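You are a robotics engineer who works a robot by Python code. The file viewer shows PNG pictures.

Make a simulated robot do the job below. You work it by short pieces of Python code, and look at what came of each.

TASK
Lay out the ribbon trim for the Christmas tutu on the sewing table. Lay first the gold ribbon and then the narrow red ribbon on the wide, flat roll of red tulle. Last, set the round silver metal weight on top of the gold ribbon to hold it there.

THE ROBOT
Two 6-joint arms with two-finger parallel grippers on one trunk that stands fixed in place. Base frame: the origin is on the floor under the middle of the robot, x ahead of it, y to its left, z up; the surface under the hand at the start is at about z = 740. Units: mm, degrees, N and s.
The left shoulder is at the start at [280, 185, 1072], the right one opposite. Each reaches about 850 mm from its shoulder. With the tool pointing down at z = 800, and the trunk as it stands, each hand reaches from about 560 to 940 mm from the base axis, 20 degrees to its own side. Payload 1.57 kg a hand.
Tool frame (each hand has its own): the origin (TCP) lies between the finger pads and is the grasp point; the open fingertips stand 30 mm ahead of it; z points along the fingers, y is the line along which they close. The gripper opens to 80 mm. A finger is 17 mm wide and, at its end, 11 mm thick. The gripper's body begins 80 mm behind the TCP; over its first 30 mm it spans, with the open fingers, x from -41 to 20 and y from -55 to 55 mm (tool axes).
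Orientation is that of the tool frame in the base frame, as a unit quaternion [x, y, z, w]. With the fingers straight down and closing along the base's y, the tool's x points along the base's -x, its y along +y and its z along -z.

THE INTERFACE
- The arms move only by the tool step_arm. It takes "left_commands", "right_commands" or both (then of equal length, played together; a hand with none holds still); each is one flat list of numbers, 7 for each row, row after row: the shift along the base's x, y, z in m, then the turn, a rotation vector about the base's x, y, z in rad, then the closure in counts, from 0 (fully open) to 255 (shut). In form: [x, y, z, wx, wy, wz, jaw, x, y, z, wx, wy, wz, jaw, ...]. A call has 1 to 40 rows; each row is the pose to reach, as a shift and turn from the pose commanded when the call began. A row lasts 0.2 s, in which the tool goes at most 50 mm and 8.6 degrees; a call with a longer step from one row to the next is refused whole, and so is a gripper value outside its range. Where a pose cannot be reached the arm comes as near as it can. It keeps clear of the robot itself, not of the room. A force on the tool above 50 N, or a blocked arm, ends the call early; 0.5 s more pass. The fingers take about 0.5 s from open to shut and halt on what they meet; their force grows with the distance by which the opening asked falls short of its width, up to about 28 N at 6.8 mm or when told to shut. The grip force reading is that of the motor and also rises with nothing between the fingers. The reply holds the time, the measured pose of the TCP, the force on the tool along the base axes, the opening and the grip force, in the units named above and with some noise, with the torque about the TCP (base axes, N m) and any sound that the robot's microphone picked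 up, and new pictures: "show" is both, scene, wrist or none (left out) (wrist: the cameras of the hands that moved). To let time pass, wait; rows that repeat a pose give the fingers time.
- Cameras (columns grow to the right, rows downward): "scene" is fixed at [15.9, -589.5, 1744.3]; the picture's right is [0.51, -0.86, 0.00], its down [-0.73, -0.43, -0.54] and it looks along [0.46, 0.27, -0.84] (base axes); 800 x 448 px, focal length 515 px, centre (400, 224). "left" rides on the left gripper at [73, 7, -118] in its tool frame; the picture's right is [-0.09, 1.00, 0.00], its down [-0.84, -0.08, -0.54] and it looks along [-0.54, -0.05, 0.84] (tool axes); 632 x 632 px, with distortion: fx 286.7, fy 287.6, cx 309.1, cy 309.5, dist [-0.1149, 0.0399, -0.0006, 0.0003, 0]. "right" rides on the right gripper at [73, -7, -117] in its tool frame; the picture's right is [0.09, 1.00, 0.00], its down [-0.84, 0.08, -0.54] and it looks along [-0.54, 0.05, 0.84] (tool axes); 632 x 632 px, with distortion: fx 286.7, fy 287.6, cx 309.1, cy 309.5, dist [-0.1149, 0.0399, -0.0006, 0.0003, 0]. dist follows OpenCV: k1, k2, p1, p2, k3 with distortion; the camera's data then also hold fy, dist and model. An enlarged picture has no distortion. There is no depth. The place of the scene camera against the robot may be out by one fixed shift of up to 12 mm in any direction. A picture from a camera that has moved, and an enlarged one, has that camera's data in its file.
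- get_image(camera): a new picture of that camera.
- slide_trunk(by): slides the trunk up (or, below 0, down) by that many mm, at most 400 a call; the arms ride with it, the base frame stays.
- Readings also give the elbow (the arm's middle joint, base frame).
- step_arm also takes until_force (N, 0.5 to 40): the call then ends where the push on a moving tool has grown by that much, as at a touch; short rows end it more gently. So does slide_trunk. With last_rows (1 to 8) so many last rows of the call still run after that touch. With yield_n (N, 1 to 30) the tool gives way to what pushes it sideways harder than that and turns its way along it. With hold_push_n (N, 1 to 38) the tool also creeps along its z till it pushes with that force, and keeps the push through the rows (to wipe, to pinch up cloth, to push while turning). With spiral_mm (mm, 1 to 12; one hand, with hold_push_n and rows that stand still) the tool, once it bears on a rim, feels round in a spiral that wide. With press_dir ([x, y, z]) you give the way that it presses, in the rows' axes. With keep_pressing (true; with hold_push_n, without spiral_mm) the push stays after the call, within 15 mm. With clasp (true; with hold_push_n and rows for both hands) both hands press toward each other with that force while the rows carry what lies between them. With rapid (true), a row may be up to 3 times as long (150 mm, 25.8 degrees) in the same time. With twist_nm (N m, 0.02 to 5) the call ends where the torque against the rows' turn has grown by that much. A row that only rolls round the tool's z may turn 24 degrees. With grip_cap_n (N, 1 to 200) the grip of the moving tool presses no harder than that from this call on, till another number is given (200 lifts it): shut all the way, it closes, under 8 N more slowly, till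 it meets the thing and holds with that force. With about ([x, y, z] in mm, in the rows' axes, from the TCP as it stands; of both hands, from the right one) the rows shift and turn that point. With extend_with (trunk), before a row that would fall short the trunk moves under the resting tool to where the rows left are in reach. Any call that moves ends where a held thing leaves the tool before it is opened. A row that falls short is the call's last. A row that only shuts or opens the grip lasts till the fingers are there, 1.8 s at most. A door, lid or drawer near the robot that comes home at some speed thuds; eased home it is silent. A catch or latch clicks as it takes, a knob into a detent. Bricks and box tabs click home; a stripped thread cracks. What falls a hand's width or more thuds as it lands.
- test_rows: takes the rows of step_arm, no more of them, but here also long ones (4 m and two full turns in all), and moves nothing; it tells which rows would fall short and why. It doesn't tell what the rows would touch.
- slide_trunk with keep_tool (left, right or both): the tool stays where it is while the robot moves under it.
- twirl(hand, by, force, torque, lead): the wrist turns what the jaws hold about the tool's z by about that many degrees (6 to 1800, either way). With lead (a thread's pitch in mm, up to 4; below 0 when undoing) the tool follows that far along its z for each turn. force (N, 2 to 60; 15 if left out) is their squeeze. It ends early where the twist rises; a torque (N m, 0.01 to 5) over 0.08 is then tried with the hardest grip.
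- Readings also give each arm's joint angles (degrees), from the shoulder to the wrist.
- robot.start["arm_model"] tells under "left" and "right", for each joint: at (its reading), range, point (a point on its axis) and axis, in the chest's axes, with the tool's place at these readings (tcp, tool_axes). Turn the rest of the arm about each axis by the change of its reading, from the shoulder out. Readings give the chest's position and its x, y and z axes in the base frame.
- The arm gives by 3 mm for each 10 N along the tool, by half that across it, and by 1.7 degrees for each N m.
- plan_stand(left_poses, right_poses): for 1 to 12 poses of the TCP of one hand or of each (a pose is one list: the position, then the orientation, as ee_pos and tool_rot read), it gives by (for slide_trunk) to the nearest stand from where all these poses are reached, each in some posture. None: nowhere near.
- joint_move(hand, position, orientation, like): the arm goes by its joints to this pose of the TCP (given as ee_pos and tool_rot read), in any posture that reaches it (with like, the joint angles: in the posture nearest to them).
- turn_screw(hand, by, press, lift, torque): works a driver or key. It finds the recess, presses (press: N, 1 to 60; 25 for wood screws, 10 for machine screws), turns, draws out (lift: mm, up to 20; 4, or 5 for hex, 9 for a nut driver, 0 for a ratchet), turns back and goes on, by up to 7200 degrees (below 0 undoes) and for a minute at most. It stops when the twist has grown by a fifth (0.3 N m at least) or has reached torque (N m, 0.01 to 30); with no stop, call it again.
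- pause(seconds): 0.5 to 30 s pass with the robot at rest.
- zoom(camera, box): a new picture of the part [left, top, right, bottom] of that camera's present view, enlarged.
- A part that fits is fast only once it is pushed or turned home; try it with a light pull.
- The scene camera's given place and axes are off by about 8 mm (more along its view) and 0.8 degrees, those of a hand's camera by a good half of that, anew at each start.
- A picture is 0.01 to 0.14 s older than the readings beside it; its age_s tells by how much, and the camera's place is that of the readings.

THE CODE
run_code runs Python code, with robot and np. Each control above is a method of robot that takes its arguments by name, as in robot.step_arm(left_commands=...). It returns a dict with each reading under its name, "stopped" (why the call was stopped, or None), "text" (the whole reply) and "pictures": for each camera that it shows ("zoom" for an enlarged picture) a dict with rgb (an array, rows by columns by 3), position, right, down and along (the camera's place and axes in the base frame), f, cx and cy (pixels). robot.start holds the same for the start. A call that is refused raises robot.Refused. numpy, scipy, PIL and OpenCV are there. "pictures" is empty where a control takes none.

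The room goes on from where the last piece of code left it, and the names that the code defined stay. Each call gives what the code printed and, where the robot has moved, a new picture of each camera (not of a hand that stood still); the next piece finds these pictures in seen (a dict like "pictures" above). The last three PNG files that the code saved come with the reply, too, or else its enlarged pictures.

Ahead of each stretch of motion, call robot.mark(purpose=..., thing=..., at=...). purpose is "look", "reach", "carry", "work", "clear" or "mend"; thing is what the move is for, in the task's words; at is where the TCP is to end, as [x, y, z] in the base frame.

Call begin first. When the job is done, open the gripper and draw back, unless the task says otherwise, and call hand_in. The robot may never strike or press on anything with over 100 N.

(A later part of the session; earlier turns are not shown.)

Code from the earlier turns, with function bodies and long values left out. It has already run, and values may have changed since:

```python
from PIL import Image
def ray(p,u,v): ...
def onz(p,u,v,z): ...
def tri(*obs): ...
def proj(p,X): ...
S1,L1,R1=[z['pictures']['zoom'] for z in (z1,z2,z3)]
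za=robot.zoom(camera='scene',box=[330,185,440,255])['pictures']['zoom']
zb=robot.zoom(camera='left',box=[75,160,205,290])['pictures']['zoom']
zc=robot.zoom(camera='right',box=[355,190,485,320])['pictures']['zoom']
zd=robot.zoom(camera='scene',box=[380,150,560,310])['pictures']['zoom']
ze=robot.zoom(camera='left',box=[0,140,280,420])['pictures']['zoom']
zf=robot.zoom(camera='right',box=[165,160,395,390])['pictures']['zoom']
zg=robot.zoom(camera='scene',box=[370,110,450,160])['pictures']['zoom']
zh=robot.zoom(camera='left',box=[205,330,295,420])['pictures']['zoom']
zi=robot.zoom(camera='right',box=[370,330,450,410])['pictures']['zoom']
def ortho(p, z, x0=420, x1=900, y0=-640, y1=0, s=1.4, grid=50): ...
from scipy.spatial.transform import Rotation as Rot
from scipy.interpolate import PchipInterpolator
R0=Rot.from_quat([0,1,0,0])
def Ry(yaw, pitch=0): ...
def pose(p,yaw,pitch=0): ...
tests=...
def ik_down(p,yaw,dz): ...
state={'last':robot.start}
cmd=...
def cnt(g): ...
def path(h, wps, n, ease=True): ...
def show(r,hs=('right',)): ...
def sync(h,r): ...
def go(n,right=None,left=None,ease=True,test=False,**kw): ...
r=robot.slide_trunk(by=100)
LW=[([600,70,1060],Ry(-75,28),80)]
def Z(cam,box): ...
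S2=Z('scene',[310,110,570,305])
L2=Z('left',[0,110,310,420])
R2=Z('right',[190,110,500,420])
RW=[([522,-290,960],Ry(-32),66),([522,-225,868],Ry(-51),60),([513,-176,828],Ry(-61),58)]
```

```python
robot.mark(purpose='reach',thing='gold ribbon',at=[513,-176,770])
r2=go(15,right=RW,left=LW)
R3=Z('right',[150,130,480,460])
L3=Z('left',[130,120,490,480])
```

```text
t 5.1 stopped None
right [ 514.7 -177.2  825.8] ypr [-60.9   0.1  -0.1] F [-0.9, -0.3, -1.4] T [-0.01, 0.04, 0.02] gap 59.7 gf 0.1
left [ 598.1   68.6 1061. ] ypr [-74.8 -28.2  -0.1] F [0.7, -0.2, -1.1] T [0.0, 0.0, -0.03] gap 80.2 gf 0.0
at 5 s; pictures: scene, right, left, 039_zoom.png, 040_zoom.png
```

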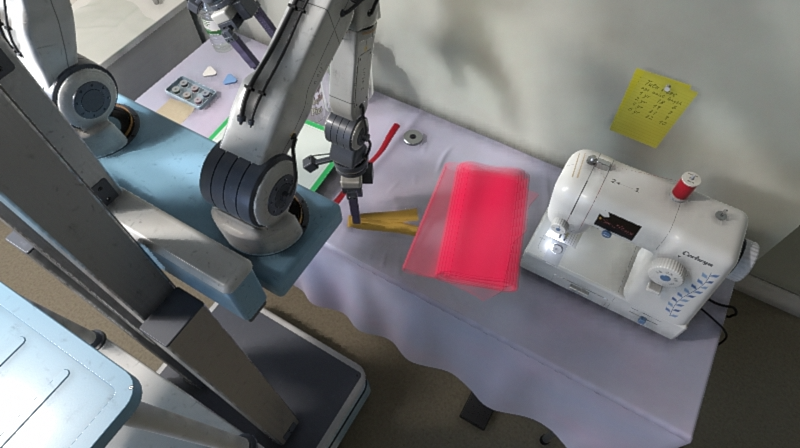

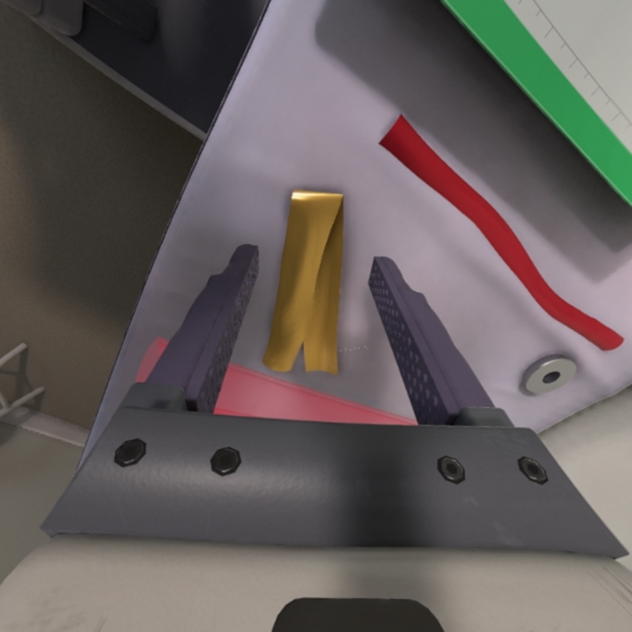

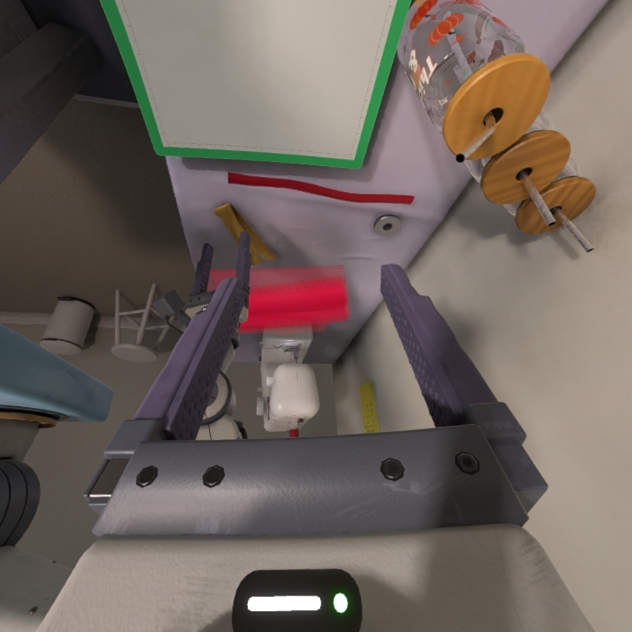

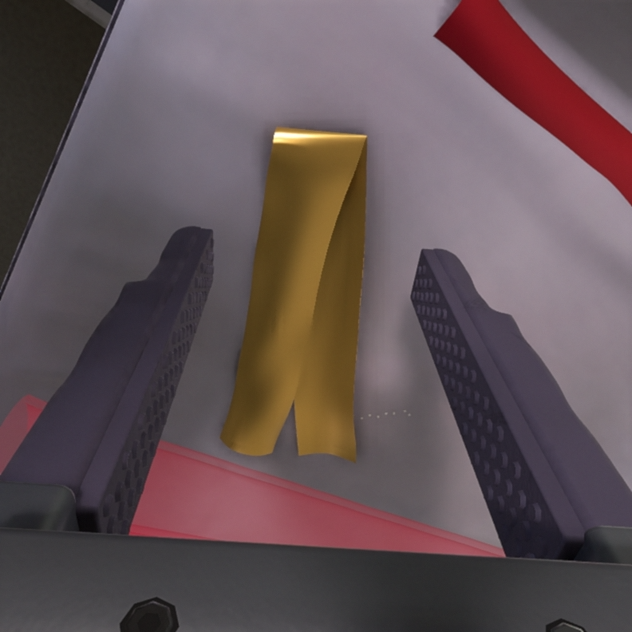

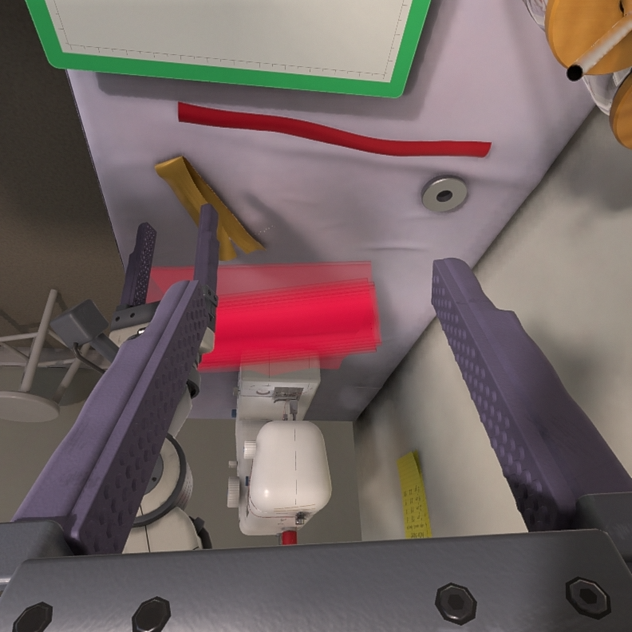

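```python
P2=dict(seen)
from scipy.optimize import least_squares
OBS={
'weight':[('S',zg,427,238),('L',zh,245,334),('R',zi,330,334),('L',L2,518,462),('R',R2,415.5,470),('L',L3,444.5,196),('R',P2['right'],551,377)],
'redN_r':[('S',za,80,156),('L',L1,414,116),('R',R1,576,196),('L',L2,504,152),('R',R2,550,228),('R',R3,434,36),('L',L3,179,121)],
'redN_l':[('S',za,37,133),('L',L1,455,113),('R',R1,597,198),('L',L2,531,150),('R',R2,569,230),('R',P2['right'],401,115),('L',L3,178,102)],
'redF_r':[('S',zg,315,146),('L',zh,468,355),('L',L2,570,469),('L',L3,488,157)],
'redF_l':[('L',zh,548,356),('L',L2,588,468),('L',L3,491,142),('R',P2['right'],623,340)],
'foldb':[('L',zb,571,205),('R',zc,565,224),('R',R3,367,136),('L',L2,454,158),('R',R2,510,226),('S',za,165,194)],
'folda':[('L',zb,466,89),('R',zc,554,127),('R',R3,275,128),('L',L2,418,119),('R',R2,505,192),('S',za,160,268)],
'lowb':[('S',za,604,148),('L',zb,249,585),('R',zc,98,461),('R',R3,356,462),('L',L2,333,297),('R',R2,347,311)],
'lowa':[('S',za,614,227),('L',zb,167,508),('R',zc,56,385),('R',R3,299,455),('L',L2,305,269),('R',R2,334,286)],
'dot':[('S',za,528,105),('L',zb,387.5,583),('R',R3,409,414),('L',L2,381,298),('R',R2,382,318)],
'mat':[('S',S1,237,82),('L',L1,594,442),('R',R1,570,388),('R',R2,553,420),('L',L3,404,98)],
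'flapN':[('S',zd,211,333),('R',zf,543,49),('L',ze,40,47),('L',L2,168,91),('R',R2,326,128)],
}
def corr(p,c):
    q=dict(p);M=np.stack([p['right'],p['down'],p['along']],1)
    M2=M@Rot.from_rotvec(np.radians(c[3:])).as_matrix()
    q['position']=p['position']+M@c[:3];q['right'],q['down'],q['along']=M2.T;return q
def toolpt(r,h,v): return np.array(r[h+'_ee_pos'])+Rot.from_quat(r[h+'_tool_rot']).apply(v)
def BA(OBS,FIX=[]):
    names=list(OBS)
    X0=np.array([tri(*[o[1:] for o in OBS[n]])[0] for n in names])
    def res(x):
        C=dict(S=x[0:6],L=x[6:12],R=x[12:18]);X=x[18:].reshape(-1,3);out=[]
        for n,Xi in zip(names,X):
            for c,p,u,v in OBS[n]:
                d=np.linalg.norm(Xi-p['position']);sig=np.hypot(1.0,p['f']*np.hypot(0.0015,0.4/d))
                out+=list((proj(corr(p,C[c]),Xi)[0]-[u,v])/sig)
        for c,p,u,v,Xi,sig in FIX: out+=list((proj(corr(p,C[c]),Xi)[0]-[u,v])/sig)
        out+=list(C['S']/[8,8,12,.7,.7,.7])+list(C['L']/[4,4,5,.5,.5,.5])+list(C['R']/[4,4,5,.5,.5,.5])
        return np.array(out)
    s=least_squares(res,np.r_[np.zeros(18),X0.ravel()],loss='soft_l1')
    x=s.x;print('rms',np.sqrt((s.fun**2).mean()),'max',np.abs(s.fun).max())
    return dict(S=x[0:6],L=x[6:12],R=x[12:18]),dict(zip(names,x[18:].reshape(-1,3)))
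C,X=BA(OBS)
with np.printoptions(precision=2):print(C)
for k,v in X.items():print(k,v)
rr=robot.get_image(camera='right');print(rr['text'])
for c in (np.zeros(6),C['R']):
    q=corr(R3,c)
    for uv in ((213,230),(213,276),(421,249),(411,297)):
        P=onz(q,*uv,R3['position'][2]-117.9-30)
        print(uv,Ry(-60.9).inv().apply(P-R3['position'])+[74.6,-7.2,-117.9],end=' ')
    print()
print(R3['position'])
```

```text
rms 0.6136955150214773 max 3.668677923818173
{'S': array([-4.85,  2.87, -4.62, -0.09, -0.28,  0.7 ]), 'L': array([-2.49, -3.43, -1.45, -0.09, -0.19,  0.52]), 'R': array([-3.23,  5.37,  9.44, -0.12, -0.05,  0.22])}
weight [ 797.6 -157.8  747.4]
redN_r [ 514.2 -107.1  741. ]
redN_l [515.  -87.4 740.1]
redF_r [ 822.5 -109.3  736.6]
redF_l [820.3 -89.5 740. ]
foldb [ 514.7 -144.3  743.3]
folda [ 486.1 -160.6  744.7]
lowb [ 608.6 -274.6  747.2]
lowa [ 584.9 -292.5  740.2]
dot [ 615.8 -238.3  739.4]
mat [703.5 -39.1 766.3]
flapN [ 451.8 -324.9  747.3]
taken
(213, 230) [ 17.5 -29.7  30. ] (213, 276) [  2.3 -29.8  30. ] (421, 249) [17.4 33.8 30. ] (411, 297) [ 0.8 34.2 30. ] 
(213, 230) [  9.3 -31.3  30. ] (213, 276) [ -5.4 -31.4  30. ] (421, 249) [ 8.9 30.2 30. ] (411, 297) [-7.2 30.4 30. ] 
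[ 472.1 -115.9  944.3]
at 5 s; pictures: none, as the robot has not moved
```

```python
tcp=R3['position']-Ry(-60.9).apply([74.6,-7.2,-117.9]);print('tcp',tcp)
def tp(v): return tcp+Ry(-60.9).apply(v)
FIX=[('R',R3,213,230,tp([7.8,-30.3,30]),2.5),('R',R3,213,276,tp([-7.8,-30.3,30]),2.5),('R',R3,421,249,tp([7.8,30.3,30]),2.5),('R',R3,411,297,tp([-7.8,30.3,30]),2.5)]
C,X=BA(OBS,FIX)
with np.printoptions(precision=2):print(C)
for k,v in X.items():print(k,v)
q=corr(R3,C['R'])
for a,b in (((272,150),(366,158)),((268,180),(366,188)),((262,215),(366,225)),((255,265),(364,275)),((243,345),(358,355))):
    A=onz(q,*a,742);B=onz(q,*b,741);print(A,B,(A+B)/2,np.linalg.norm(A-B))
Image.fromarray(ortho(q,742,450,650,-330,-70,s=3.2,grid=20)).save('o1.png')
R3b=Z('right',[250,170,380,300]);Image.fromarray(R3b['rgb']).save('o2.png')
L3b=Z('left',[195,180,295,280]);Image.fromarray(L3b['rgb']).save('o3.png')
```

```text
tcp [ 514.7 -177.6  826.4]
rms 0.6311961646018701 max 3.404733116083412
{'S': array([-4.53,  2.34, -1.63, -0.09, -0.27,  0.65]), 'L': array([-4.12, -2.69, -0.58, -0.03, -0.07,  0.53]), 'R': array([-2.65,  6.29, 10.58, -0.08, -0.11,  0.11])}
weight [ 797.4 -158.2  747.4]
redN_r [ 514.8 -107.9  741.1]
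redN_l [515.6 -88.2 740.1]
redF_r [ 822.4 -109.8  736.6]
redF_l [820.4 -90.2 739.5]
foldb [ 515.4 -145.1  743.5]
folda [ 486.9 -161.3  744.9]
lowb [ 609.1 -274.8  747.3]
lowa [ 585.5 -292.7  740.2]
dot [ 616.3 -238.7  739.4]
mat [703.5 -39.9 766.3]
flapN [ 452.8 -325.1  747.3]
[ 489.9 -168.6  742. ] [ 520.4 -151.5  741. ] [ 505.2 -160.1  741.5] 34.99772338687511
[ 494.5 -178.7  742. ] [ 527.3 -160.3  741. ] [ 510.9 -169.5  741.5] 37.626155315686425
[ 499.7 -191.6  742. ] [ 536.4 -171.9  741. ] [ 518.1 -181.7  741.5] 41.567055044613696
[ 508.5 -211.4  742. ] [ 549.2 -189.7  741. ] [ 528.9 -200.5  741.5] 46.065673738544405
[ 524.7 -248.5  742. ] [ 572.1 -223.6  741. ] [ 548.4 -236.1  741.5] 53.52842300706835
at 5 s; pictures: o1.png, o2.png, o3.png
```

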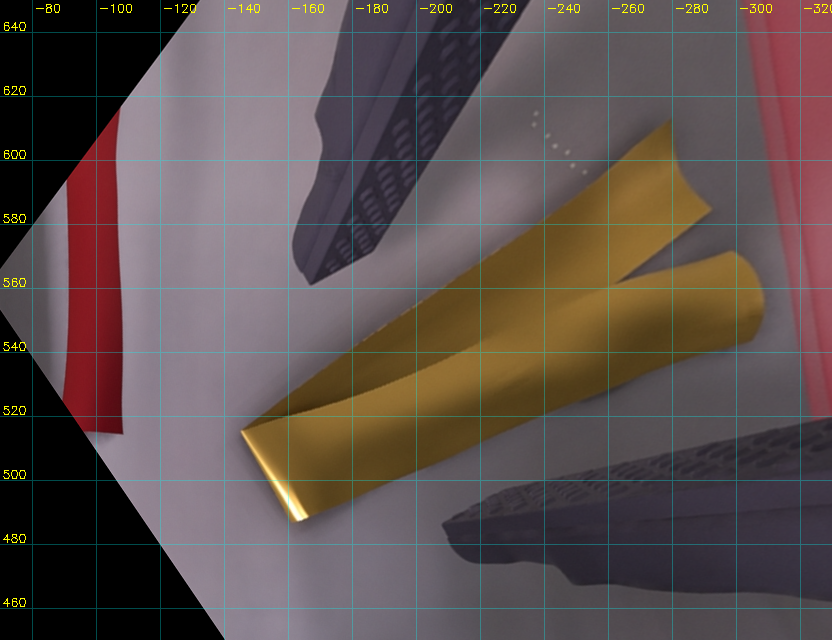

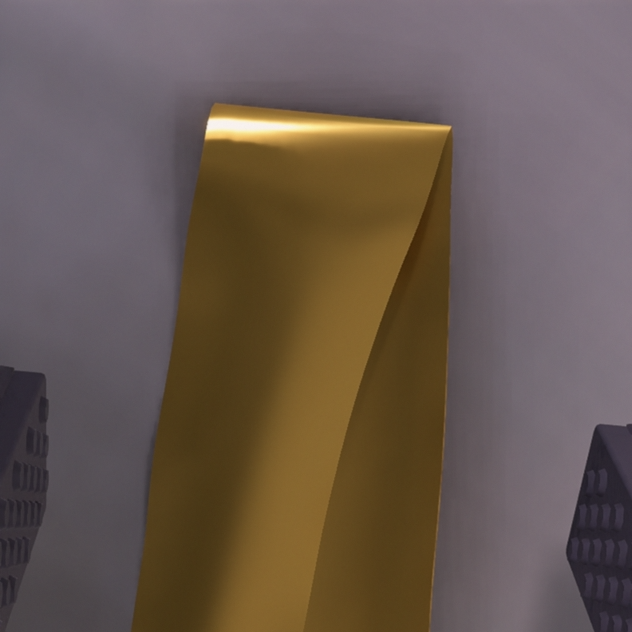

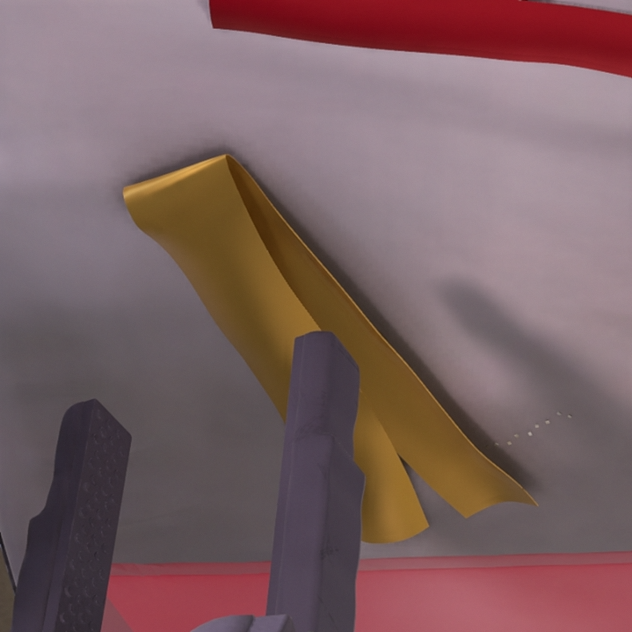

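```python
def rows_abs(h,lst):
    p0,r0,g0=cmd[h];rows=[]
    for p,r,g in lst: rows+=[*((np.array(p,float)-p0)/1000),*(r*r0.inv()).as_rotvec(),cnt(g)]
    return [float(x) for x in rows]
def touch(p_slow,R,g,zmin,n1=8,step=1.0,F=3,**kw):
    rows=path('right',[(p_slow,R,g)],n1,ease=False)
    zs=np.arange(p_slow[2]-step,zmin-1e-6,-step)
    rows+=rows_abs('right',[([p_slow[0],p_slow[1],z],R,g) for z in zs])
    r=robot.step_arm(right_commands=rows,until_force=F,**kw)
    cmd['right']=[np.array([p_slow[0],p_slow[1],zs[-1]]),R,g]
    if r['stopped']: sync('right',r)
    show(r);return r
robot.mark(purpose='reach',thing='gold ribbon',at=[517,-180,770])
r=touch([517,-180,775],Ry(-61),58,764,n1=10)
print(r['text'])
a=Z('right',[220,180,420,380]);b=Z('left',[195,180,295,280]);c=Z('scene',[320,180,420,250])
```

```text
t 9.3 stopped stopped in row 18 (right hand): the force on the tool changed by as much as was asked; the commanded pose now lies on the row's line, as far along as the tool got
right [ 517.1 -180.4  770.3] ypr [-60.8  -0.1  -0.1] F [-0.1, 0.6, 0.5] T [0.05, -0.02, 0.01] gap 59.7 gf 0.1
time: 9.3
left_ee_pos: [597.9, 68.4, 1060.7]
left_tool_rot: [0.589, 0.77, -0.148, 0.193]
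left_force: [-0.6, -0.2, 0.3]
left_ft_torque: [-0.01, -0.01, -0.02]
left_finger_gap: 80.2
left_grasp_force: 0.1
left_joint angles: [-2.6, 12.3, 0.0, 135.1, 51.6, 34.9, -116.1]
left_elbow: [381.7, 179.3, 1483.8]
right_ee_pos: [517.1, -180.4, 770.3]
right_tool_rot: [0.506, 0.862, -0.001, 0.0]
right_force: [-0.1, 0.6, 0.5]
right_ft_torque: [0.05, -0.02, 0.01]
right_finger_gap: 59.7
right_grasp_force: 0.1
right_joint angles: [-1.1, 64.9, 0.0, 136.8, 0.1, -21.7, 61.9]
right_elbow: [594.9, -181.3, 1278.1]
right joints allow a turn about the tool's z of: [110.0, -230.0]
trunk travel left (down, up): [-767.0, 223.0]
chest position: [280.3, -0.0, 1171.7]
chest axes: [[1.0, 0.0, -0.0001], [0.0, 1.0, 0.0], [0.0001, 0.0, 1.0]]
stopped in row 18 (right hand): the force on the tool changed by as much as was asked; the commanded pose now lies on the row's line, as far along as the tool got
at 9 s; pictures: scene, right, 046_zoom.png, 047_zoom.png, 048_zoom.png
```

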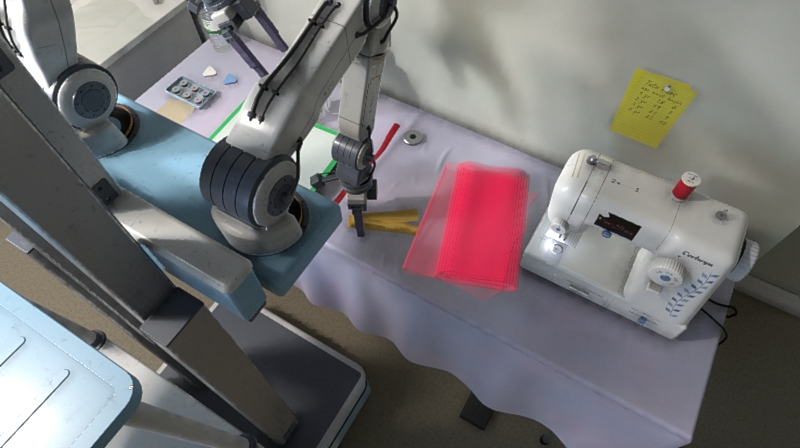

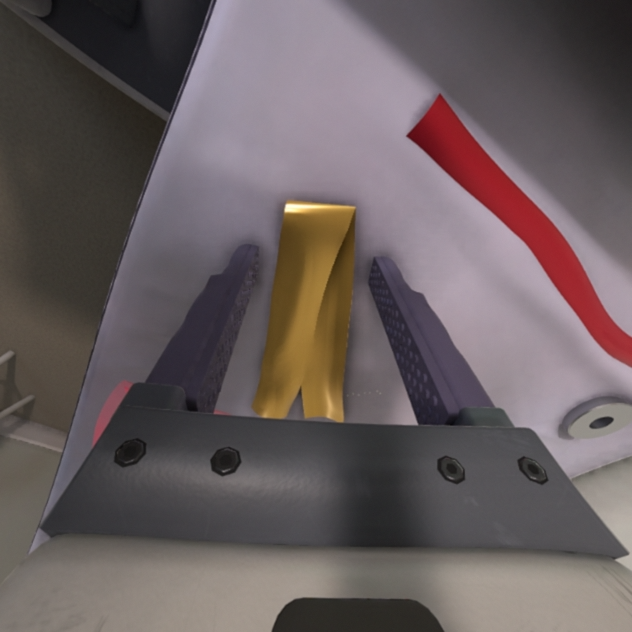

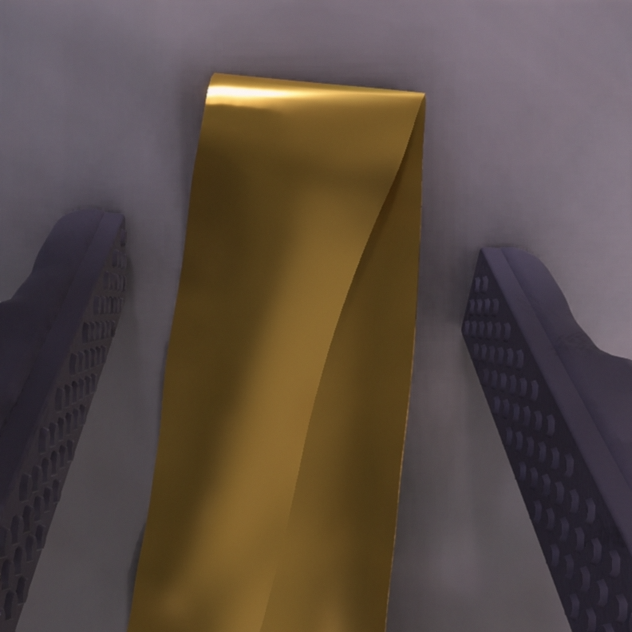

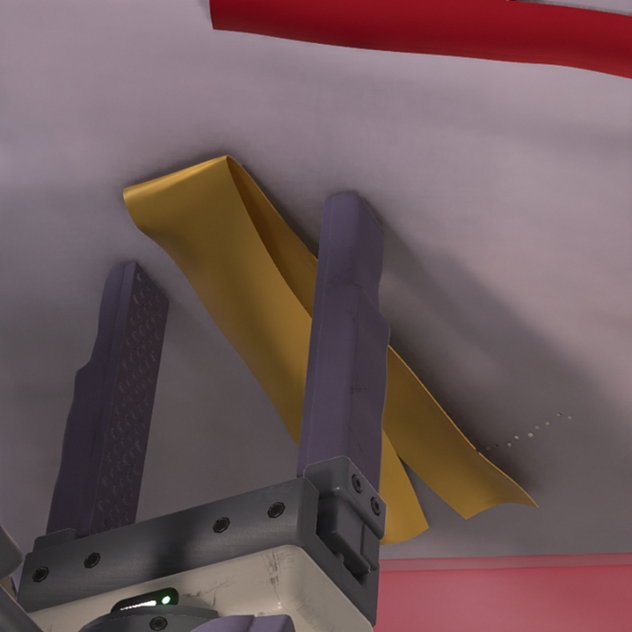

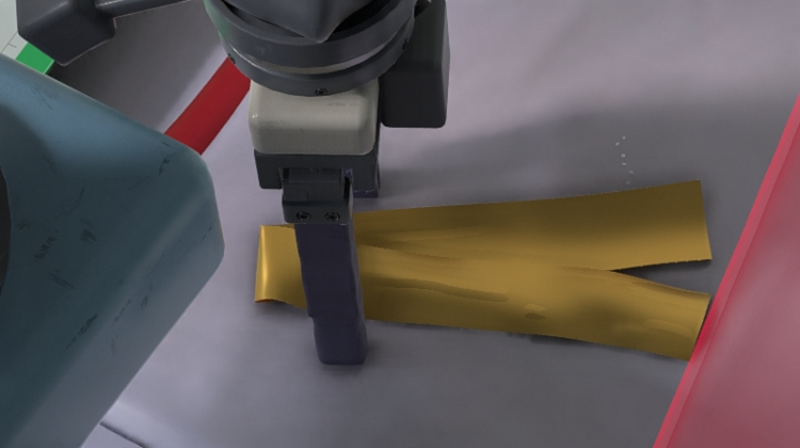

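```python
robot.mark(purpose='reach',thing='gold ribbon',at=[517,-180,770])
r=robot.step_arm(right_commands=[0,0,0,0,0,0,255],grip_cap_n=7);show(r);cmd['right'][2]=0
a=Z('right',[220,180,420,380]);b=Z('left',[195,180,295,280])
```

```text
t 13.1 stopped None
right [ 516.9 -180.2  770.3] ypr [-60.8   0.    0. ] F [-0.1, -0.4, 1.9] T [-0.01, -0.03, 0.0] gap 5.2 gf 12.7
at 13 s; pictures: scene, right, 051_zoom.png, 052_zoom.png
```

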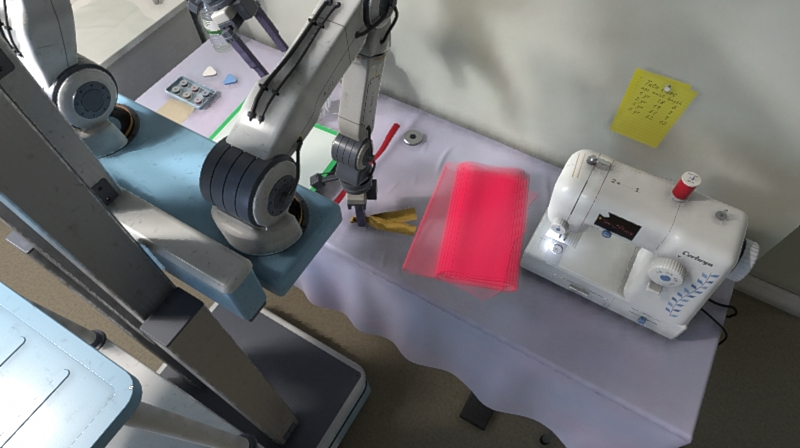

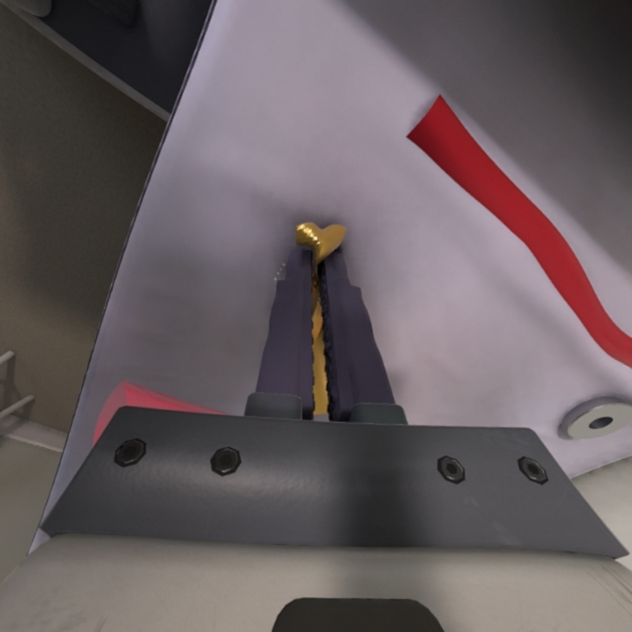

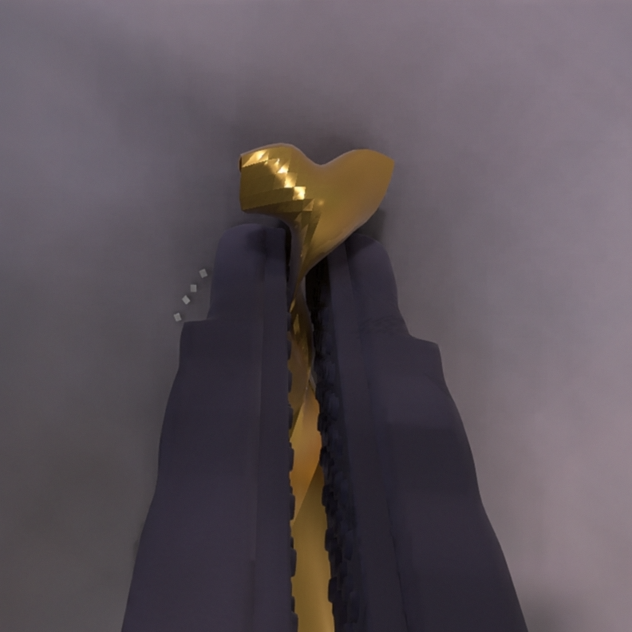

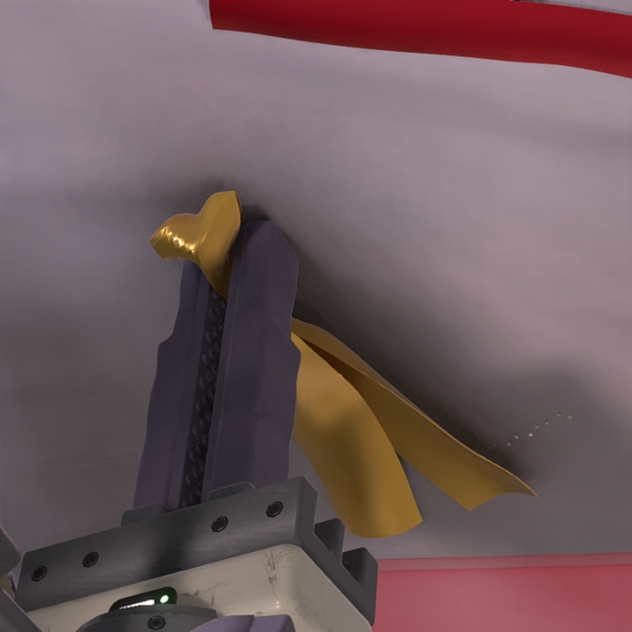

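```python
cS=lambda p:corr(p,C['S']);cL=lambda p:corr(p,C['L']);cR=lambda p:corr(p,C['R'])
print('roll near right',tri((cS(zd),533,392),(cR(zf),49,174)))
print('roll near left',tri((cS(zd),303,353),(cR(zf),390,71),(cL(L2),72,128)))
print('roll far left',tri((cS(S2),443,124),(cR(zf),491,545),(cL(L2),352,449)))
print('sheet far right corner',tri((cS(zd),593,125),(cL(ze),22,562),(cR(zf),174,554)))
print('sheet near corner',tri((cS(zd),432,421),(cR(zf),116,32)))
S3=Z('scene',[380,150,560,310])
Image.fromarray(np.hstack([ortho(cS(S3),765,420,870,-600,-260,s=1.3),ortho(cL(L2),765,420,870,-600,-260,s=1.3),ortho(cR(R2),765,420,870,-600,-260,s=1.3)])).save('o1.png')
S4=Z('scene',[420,245,540,310]);Image.fromarray(S4['rgb']).save('o2.png')
L4=Z('left',[240,240,360,360]);Image.fromarray(L4['rgb']).save('o3.png')
```

```text
roll near right (array([ 526.1, -562.6,  763.7]), [2.7, 2.7])
roll near left (array([ 467.7, -397.4,  759.5]), [1.3, 1.1, 0.5])
roll far left (array([ 754.2, -306.1,  767.9]), [4.4, 1.7, 3.1])
sheet far right corner (array([ 748.7, -510.3,  796.6]), [1.3, 1.5, 2.7])
sheet near corner (array([ 454.1, -511.1,  793.9]), [3.5, 3.5])
at 13 s; pictures: o1.png, o2.png, o3.png
```

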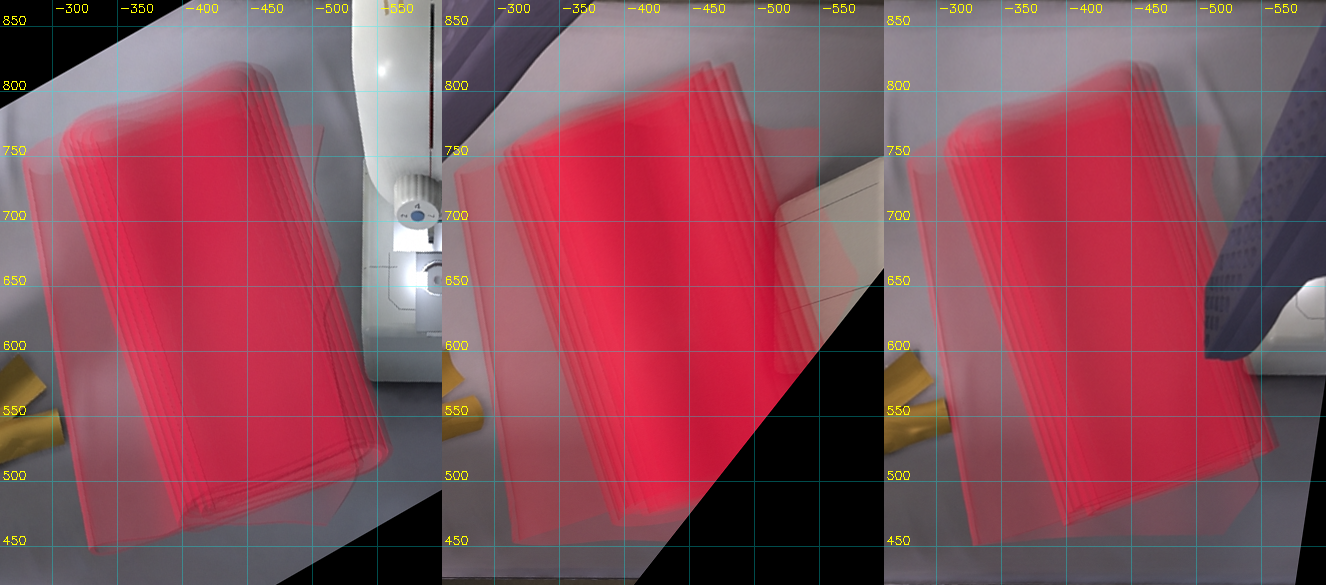

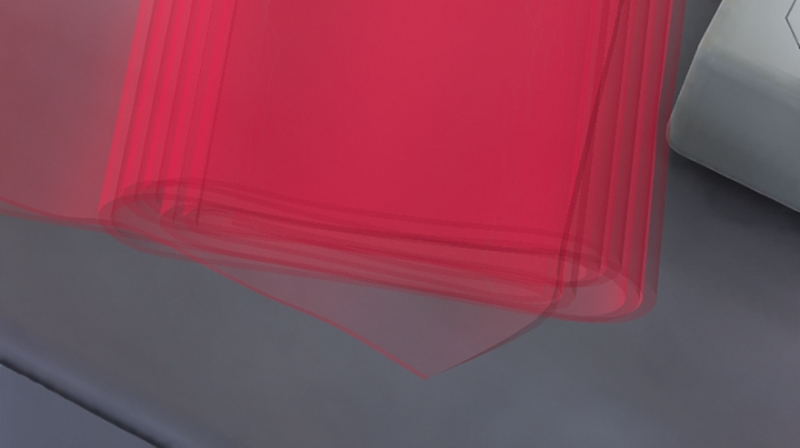

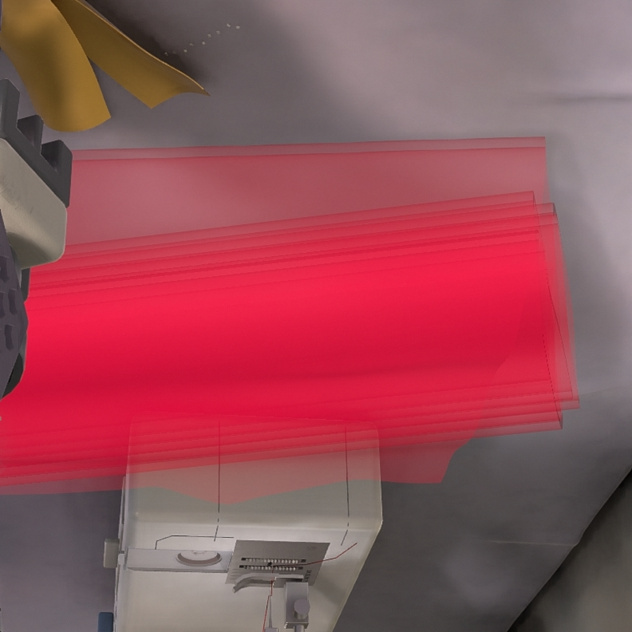

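```python
ang=17.8;U=np.array([np.cos(np.radians(ang)),np.sin(np.radians(ang)),0]);V=np.array([-U[1],U[0],0]);RC=np.array([638,-432.5,0])
def RP(u,v,z): return RC+u*U+v*V+[0,0,z]
def UV(p): d=np.array(p)-RC;return np.array([d@U,d@V,p[2]])
robot.mark(purpose='carry',thing='gold ribbon',at=[float(x) for x in RP(-45,-18,815)])
r=go(11,right=[([527,-200,830],Ry(-61),0),([562,-262,945],Ry(-50),0)],grip_cap_n=15)
a=Z('scene',[320,130,500,270]);b=Z('left',[190,180,350,340])
```

```text
t 16.0 stopped None
right [ 562.5 -260.6  944.3] ypr [-50.2   0.3   0. ] F [-0.8, -0.2, 0.0] T [-0.02, -0.01, 0.0] gap 5.1 gf 13.6
at 17 s; pictures: scene, right, 058_zoom.png, 059_zoom.png
```

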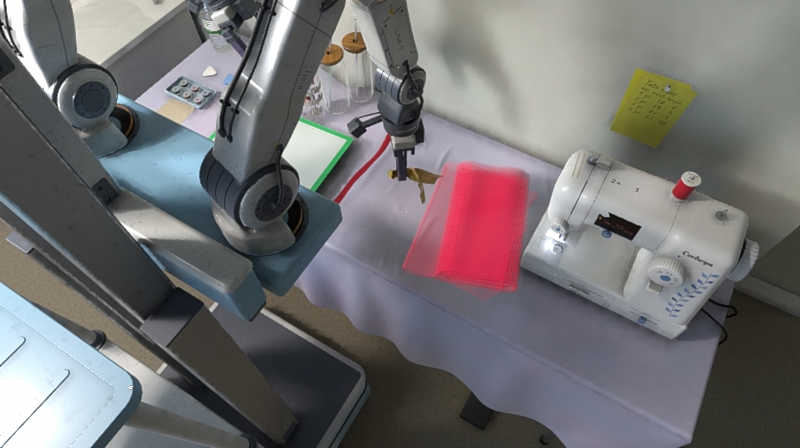

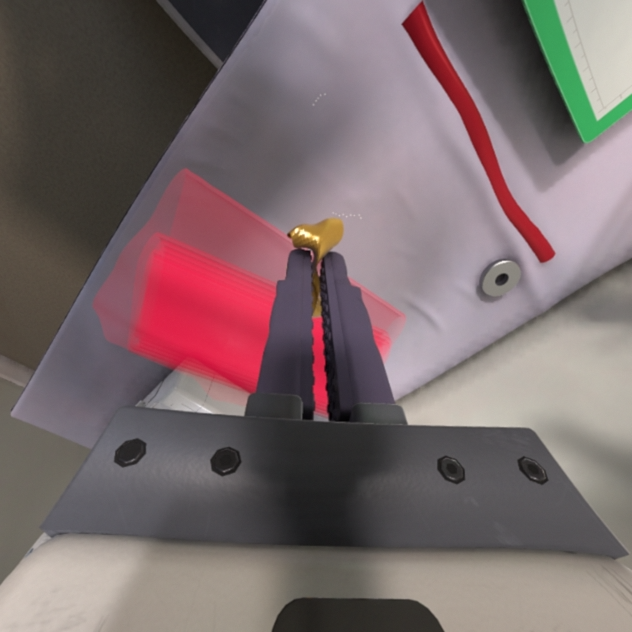

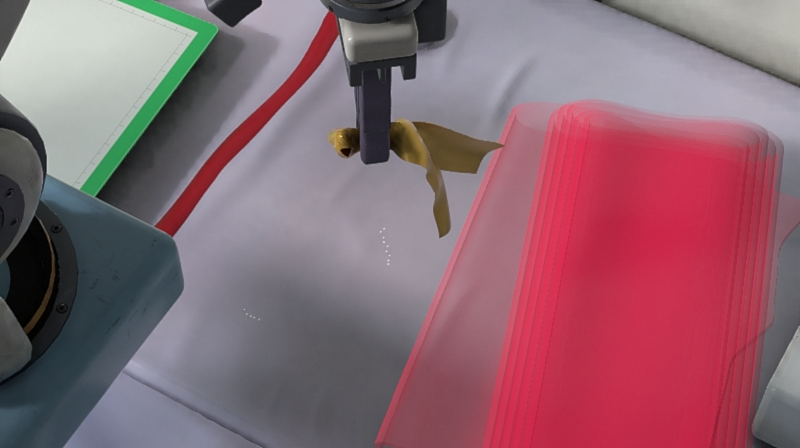

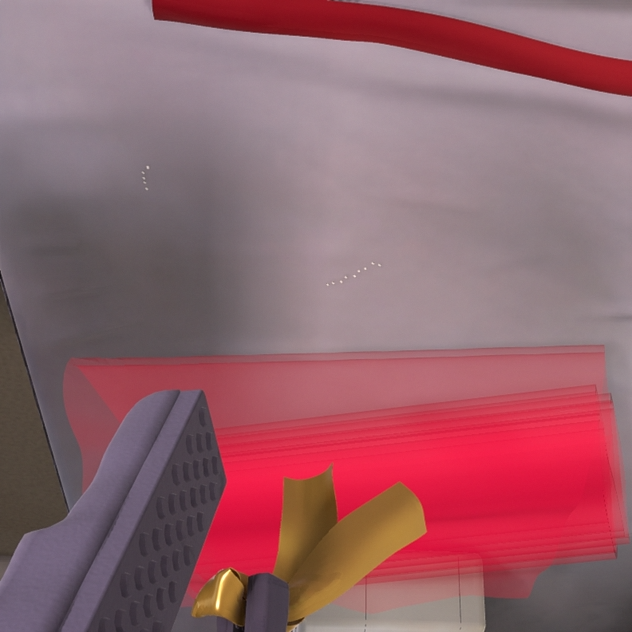

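```python
tc=np.array(r['right_ee_pos']);Rz=Rot.from_euler('z',50,degrees=True)
for n,s,l in (('A1',(440,237),(284,478)),('A2',(451,230),(333,466)),('B1',(476,173),(401,483)),('B2',(504,146),(426,531))):
    P,e=tri((cS(a),*s),(cL(b),*l));print(n,P,e,Rz.apply(P-tc))
print('flap shift check',proj(b,onz(L4,545,138,760)),'seen 604,346')
m1=Z('scene',[510,130,700,290]);m2=Z('left',[230,310,350,430])
```

```text
A1 [ 573.1 -306.5  830.9] [1.0, 1.0] [  42.   -21.4 -113.4]
A2 [ 594.5 -307.1  818.9] [3.6, 3.6] [  56.2   -5.4 -125.4]
B1 [ 632.8 -302.9  832. ] [0.2, 0.2] [  77.6   26.7 -112.3]
B2 [ 647.4 -315.3  853.5] [0.1, 0.1] [ 96.5  29.9 -90.8]
flap shift check [[604.4 345.7]] seen 604,346
at 17 s; pictures: 061_zoom.png, 062_zoom.png
```

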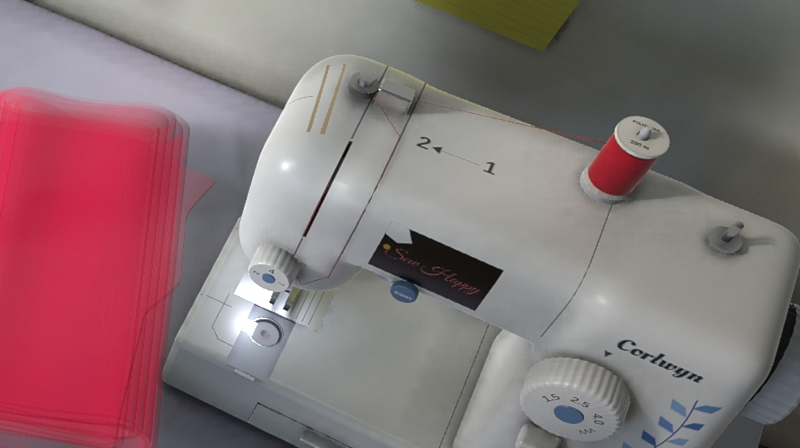

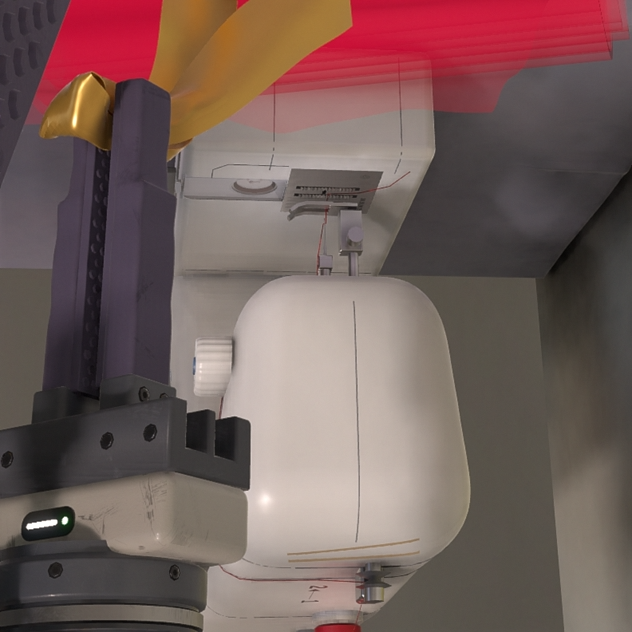

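```python
print('knob',tri((cS(m1),269,279),(cL(m2),194,366)),'stripe',tri((cS(m1),307,132),(cL(m2),288,554)),'side',onz(cS(m1),243,205,930),onz(cS(m1),280,110,980))
W=[(RP(25,70,945),Ry(-8),0),(RP(45,-12,930),Ry(15),0),(RP(28,-20,900),Ry(17),0),(RP(-12,-20,862),Ry(17),0),(RP(-45,-20,832),Ry(17),0)]
t=go(24,right=W,test=True)
if 'every row' in t['text']:
    robot.mark(purpose='carry',thing='gold ribbon',at=[float(x) for x in RP(-50,-20,815)])
    r=go(24,right=W)
    a=Z('scene',[390,150,570,300]);b=Z('left',[240,240,370,370])
```

```text
knob (array([ 597.8, -582.8,  915.5]), [0.4, 0.4]) stripe (array([ 644.6, -564.8, 1012.4]), [0.2, 0.2]) side [ 634.5 -546.1  930. ] [ 681.1 -541.8  980. ]
every row is in reach
t 22.3 stopped None
right [ 600.8 -466.1  833. ] ypr [16.7  0.2  0.1] F [0.0, 0.0, -0.1] T [0.0, -0.01, 0.0] gap 2.0 gf 13.9
at 22 s; pictures: scene, right, 065_zoom.png, 066_zoom.png
```

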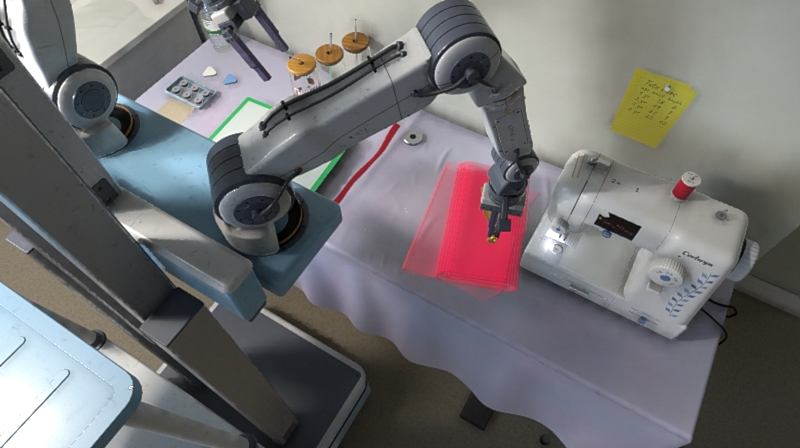

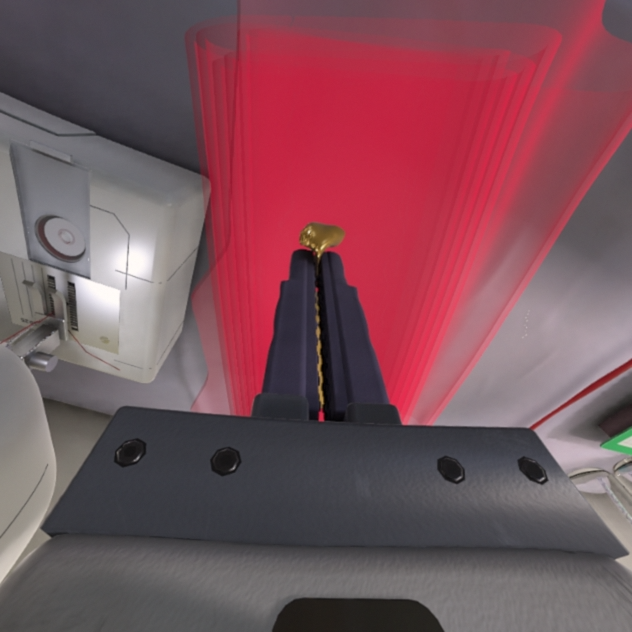

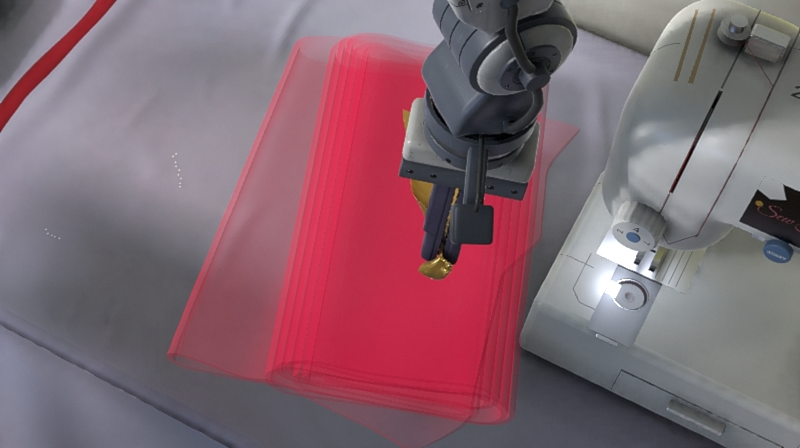

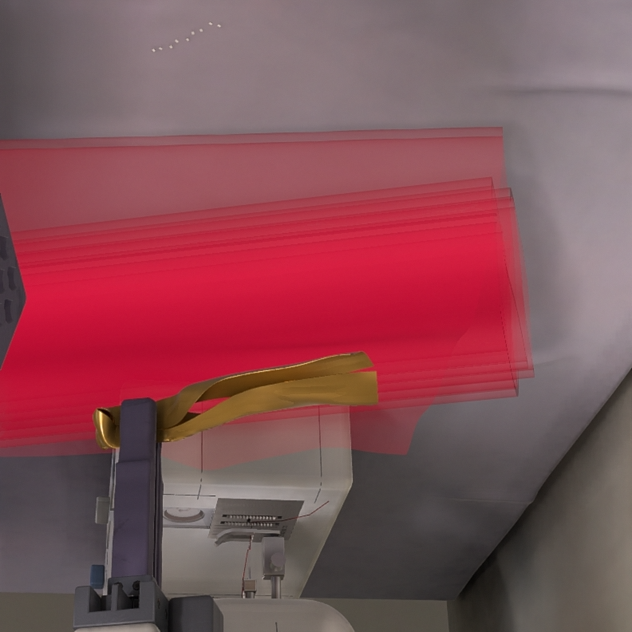

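```python
P,e=tri((cS(a),403,110),(cL(b),365,352));print(P,e,UV(P))
robot.mark(purpose='carry',thing='gold ribbon',at=[float(x) for x in RP(-50,-20,812)])
r=touch(RP(-50,-20,824),Ry(17),0,804,n1=3,step=1.5,F=2)
a=Z('scene',[420,170,560,280]);b=Z('left',[240,270,340,370])
```

```text
[ 700.7 -390.5  803.9] [2.5, 2.5] [ 72.5  20.8 803.9]
t 25.9 stopped None
right [ 596.7 -467.4  805.4] ypr [16.7  0.2  0.1] F [-0.1, 0.3, 2.0] T [0.0, 0.02, 0.03] gap 2.0 gf 13.9
at 26 s; pictures: scene, right, 069_zoom.png, 070_zoom.png
```

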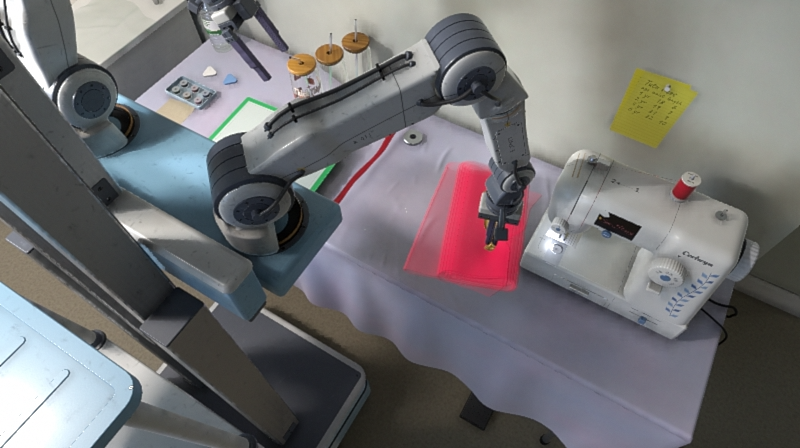

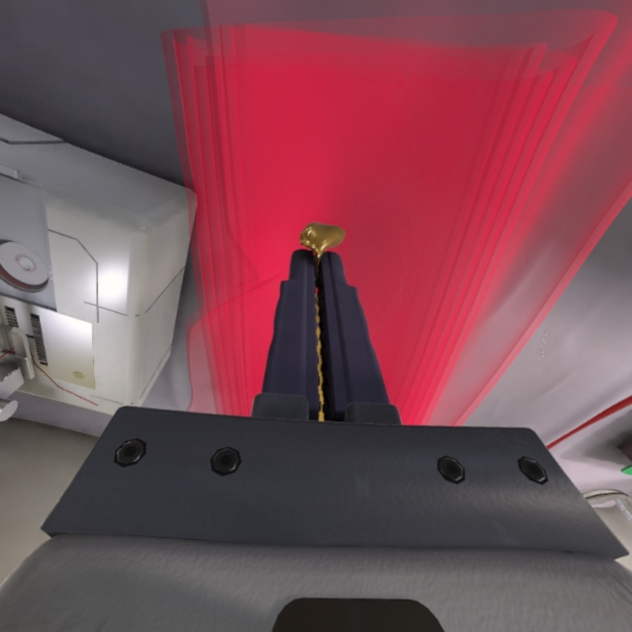

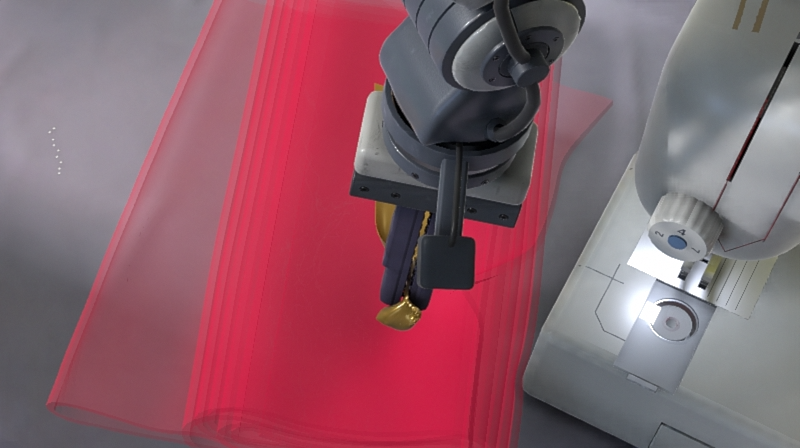

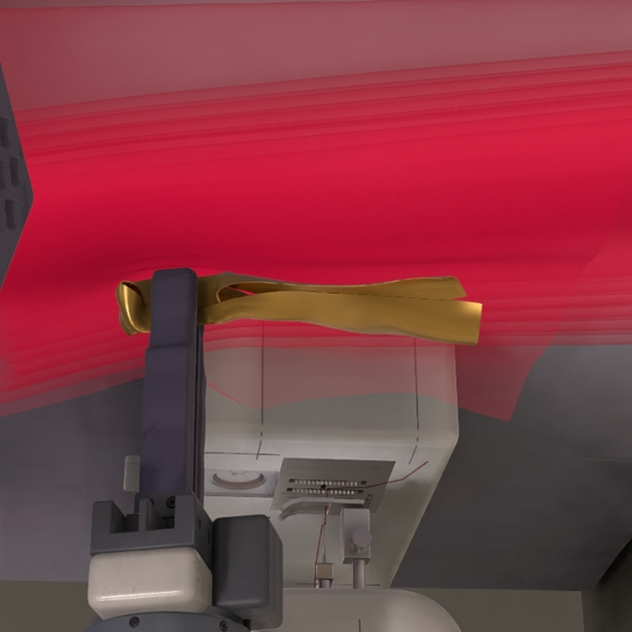

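```python
robot.mark(purpose='clear',thing='gold ribbon',at=[float(x) for x in RP(-52,-12,885)])
lst=[(RP(-50,-20,z),Ry(17),g) for z,g in ((810,4),(815,14),(819,28),(823,42),(831,48),(845,48))]+[(RP(-51,-18,863),Ry(17),48),(RP(-52,-14,878),Ry(16),48),(RP(-52,-10,886),Ry(16),48)]
r=robot.step_arm(right_commands=rows_abs('right',lst));cmd['right']=list(lst[-1]);show(r)
a=Z('scene',[390,150,570,300]);b=Z('left',[230,240,360,370]);c=Z('right',[170,130,470,430])
```

```text
t 28.3 stopped None
right [ 588.  -457.1  887.5] ypr [15.6  0.   0. ] F [-0.6, 0.5, 0.5] T [0.01, 0.01, 0.01] gap 48.2 gf 0.0
at 28 s; pictures: scene, right, 073_zoom.png, 074_zoom.png, 075_zoom.png
```

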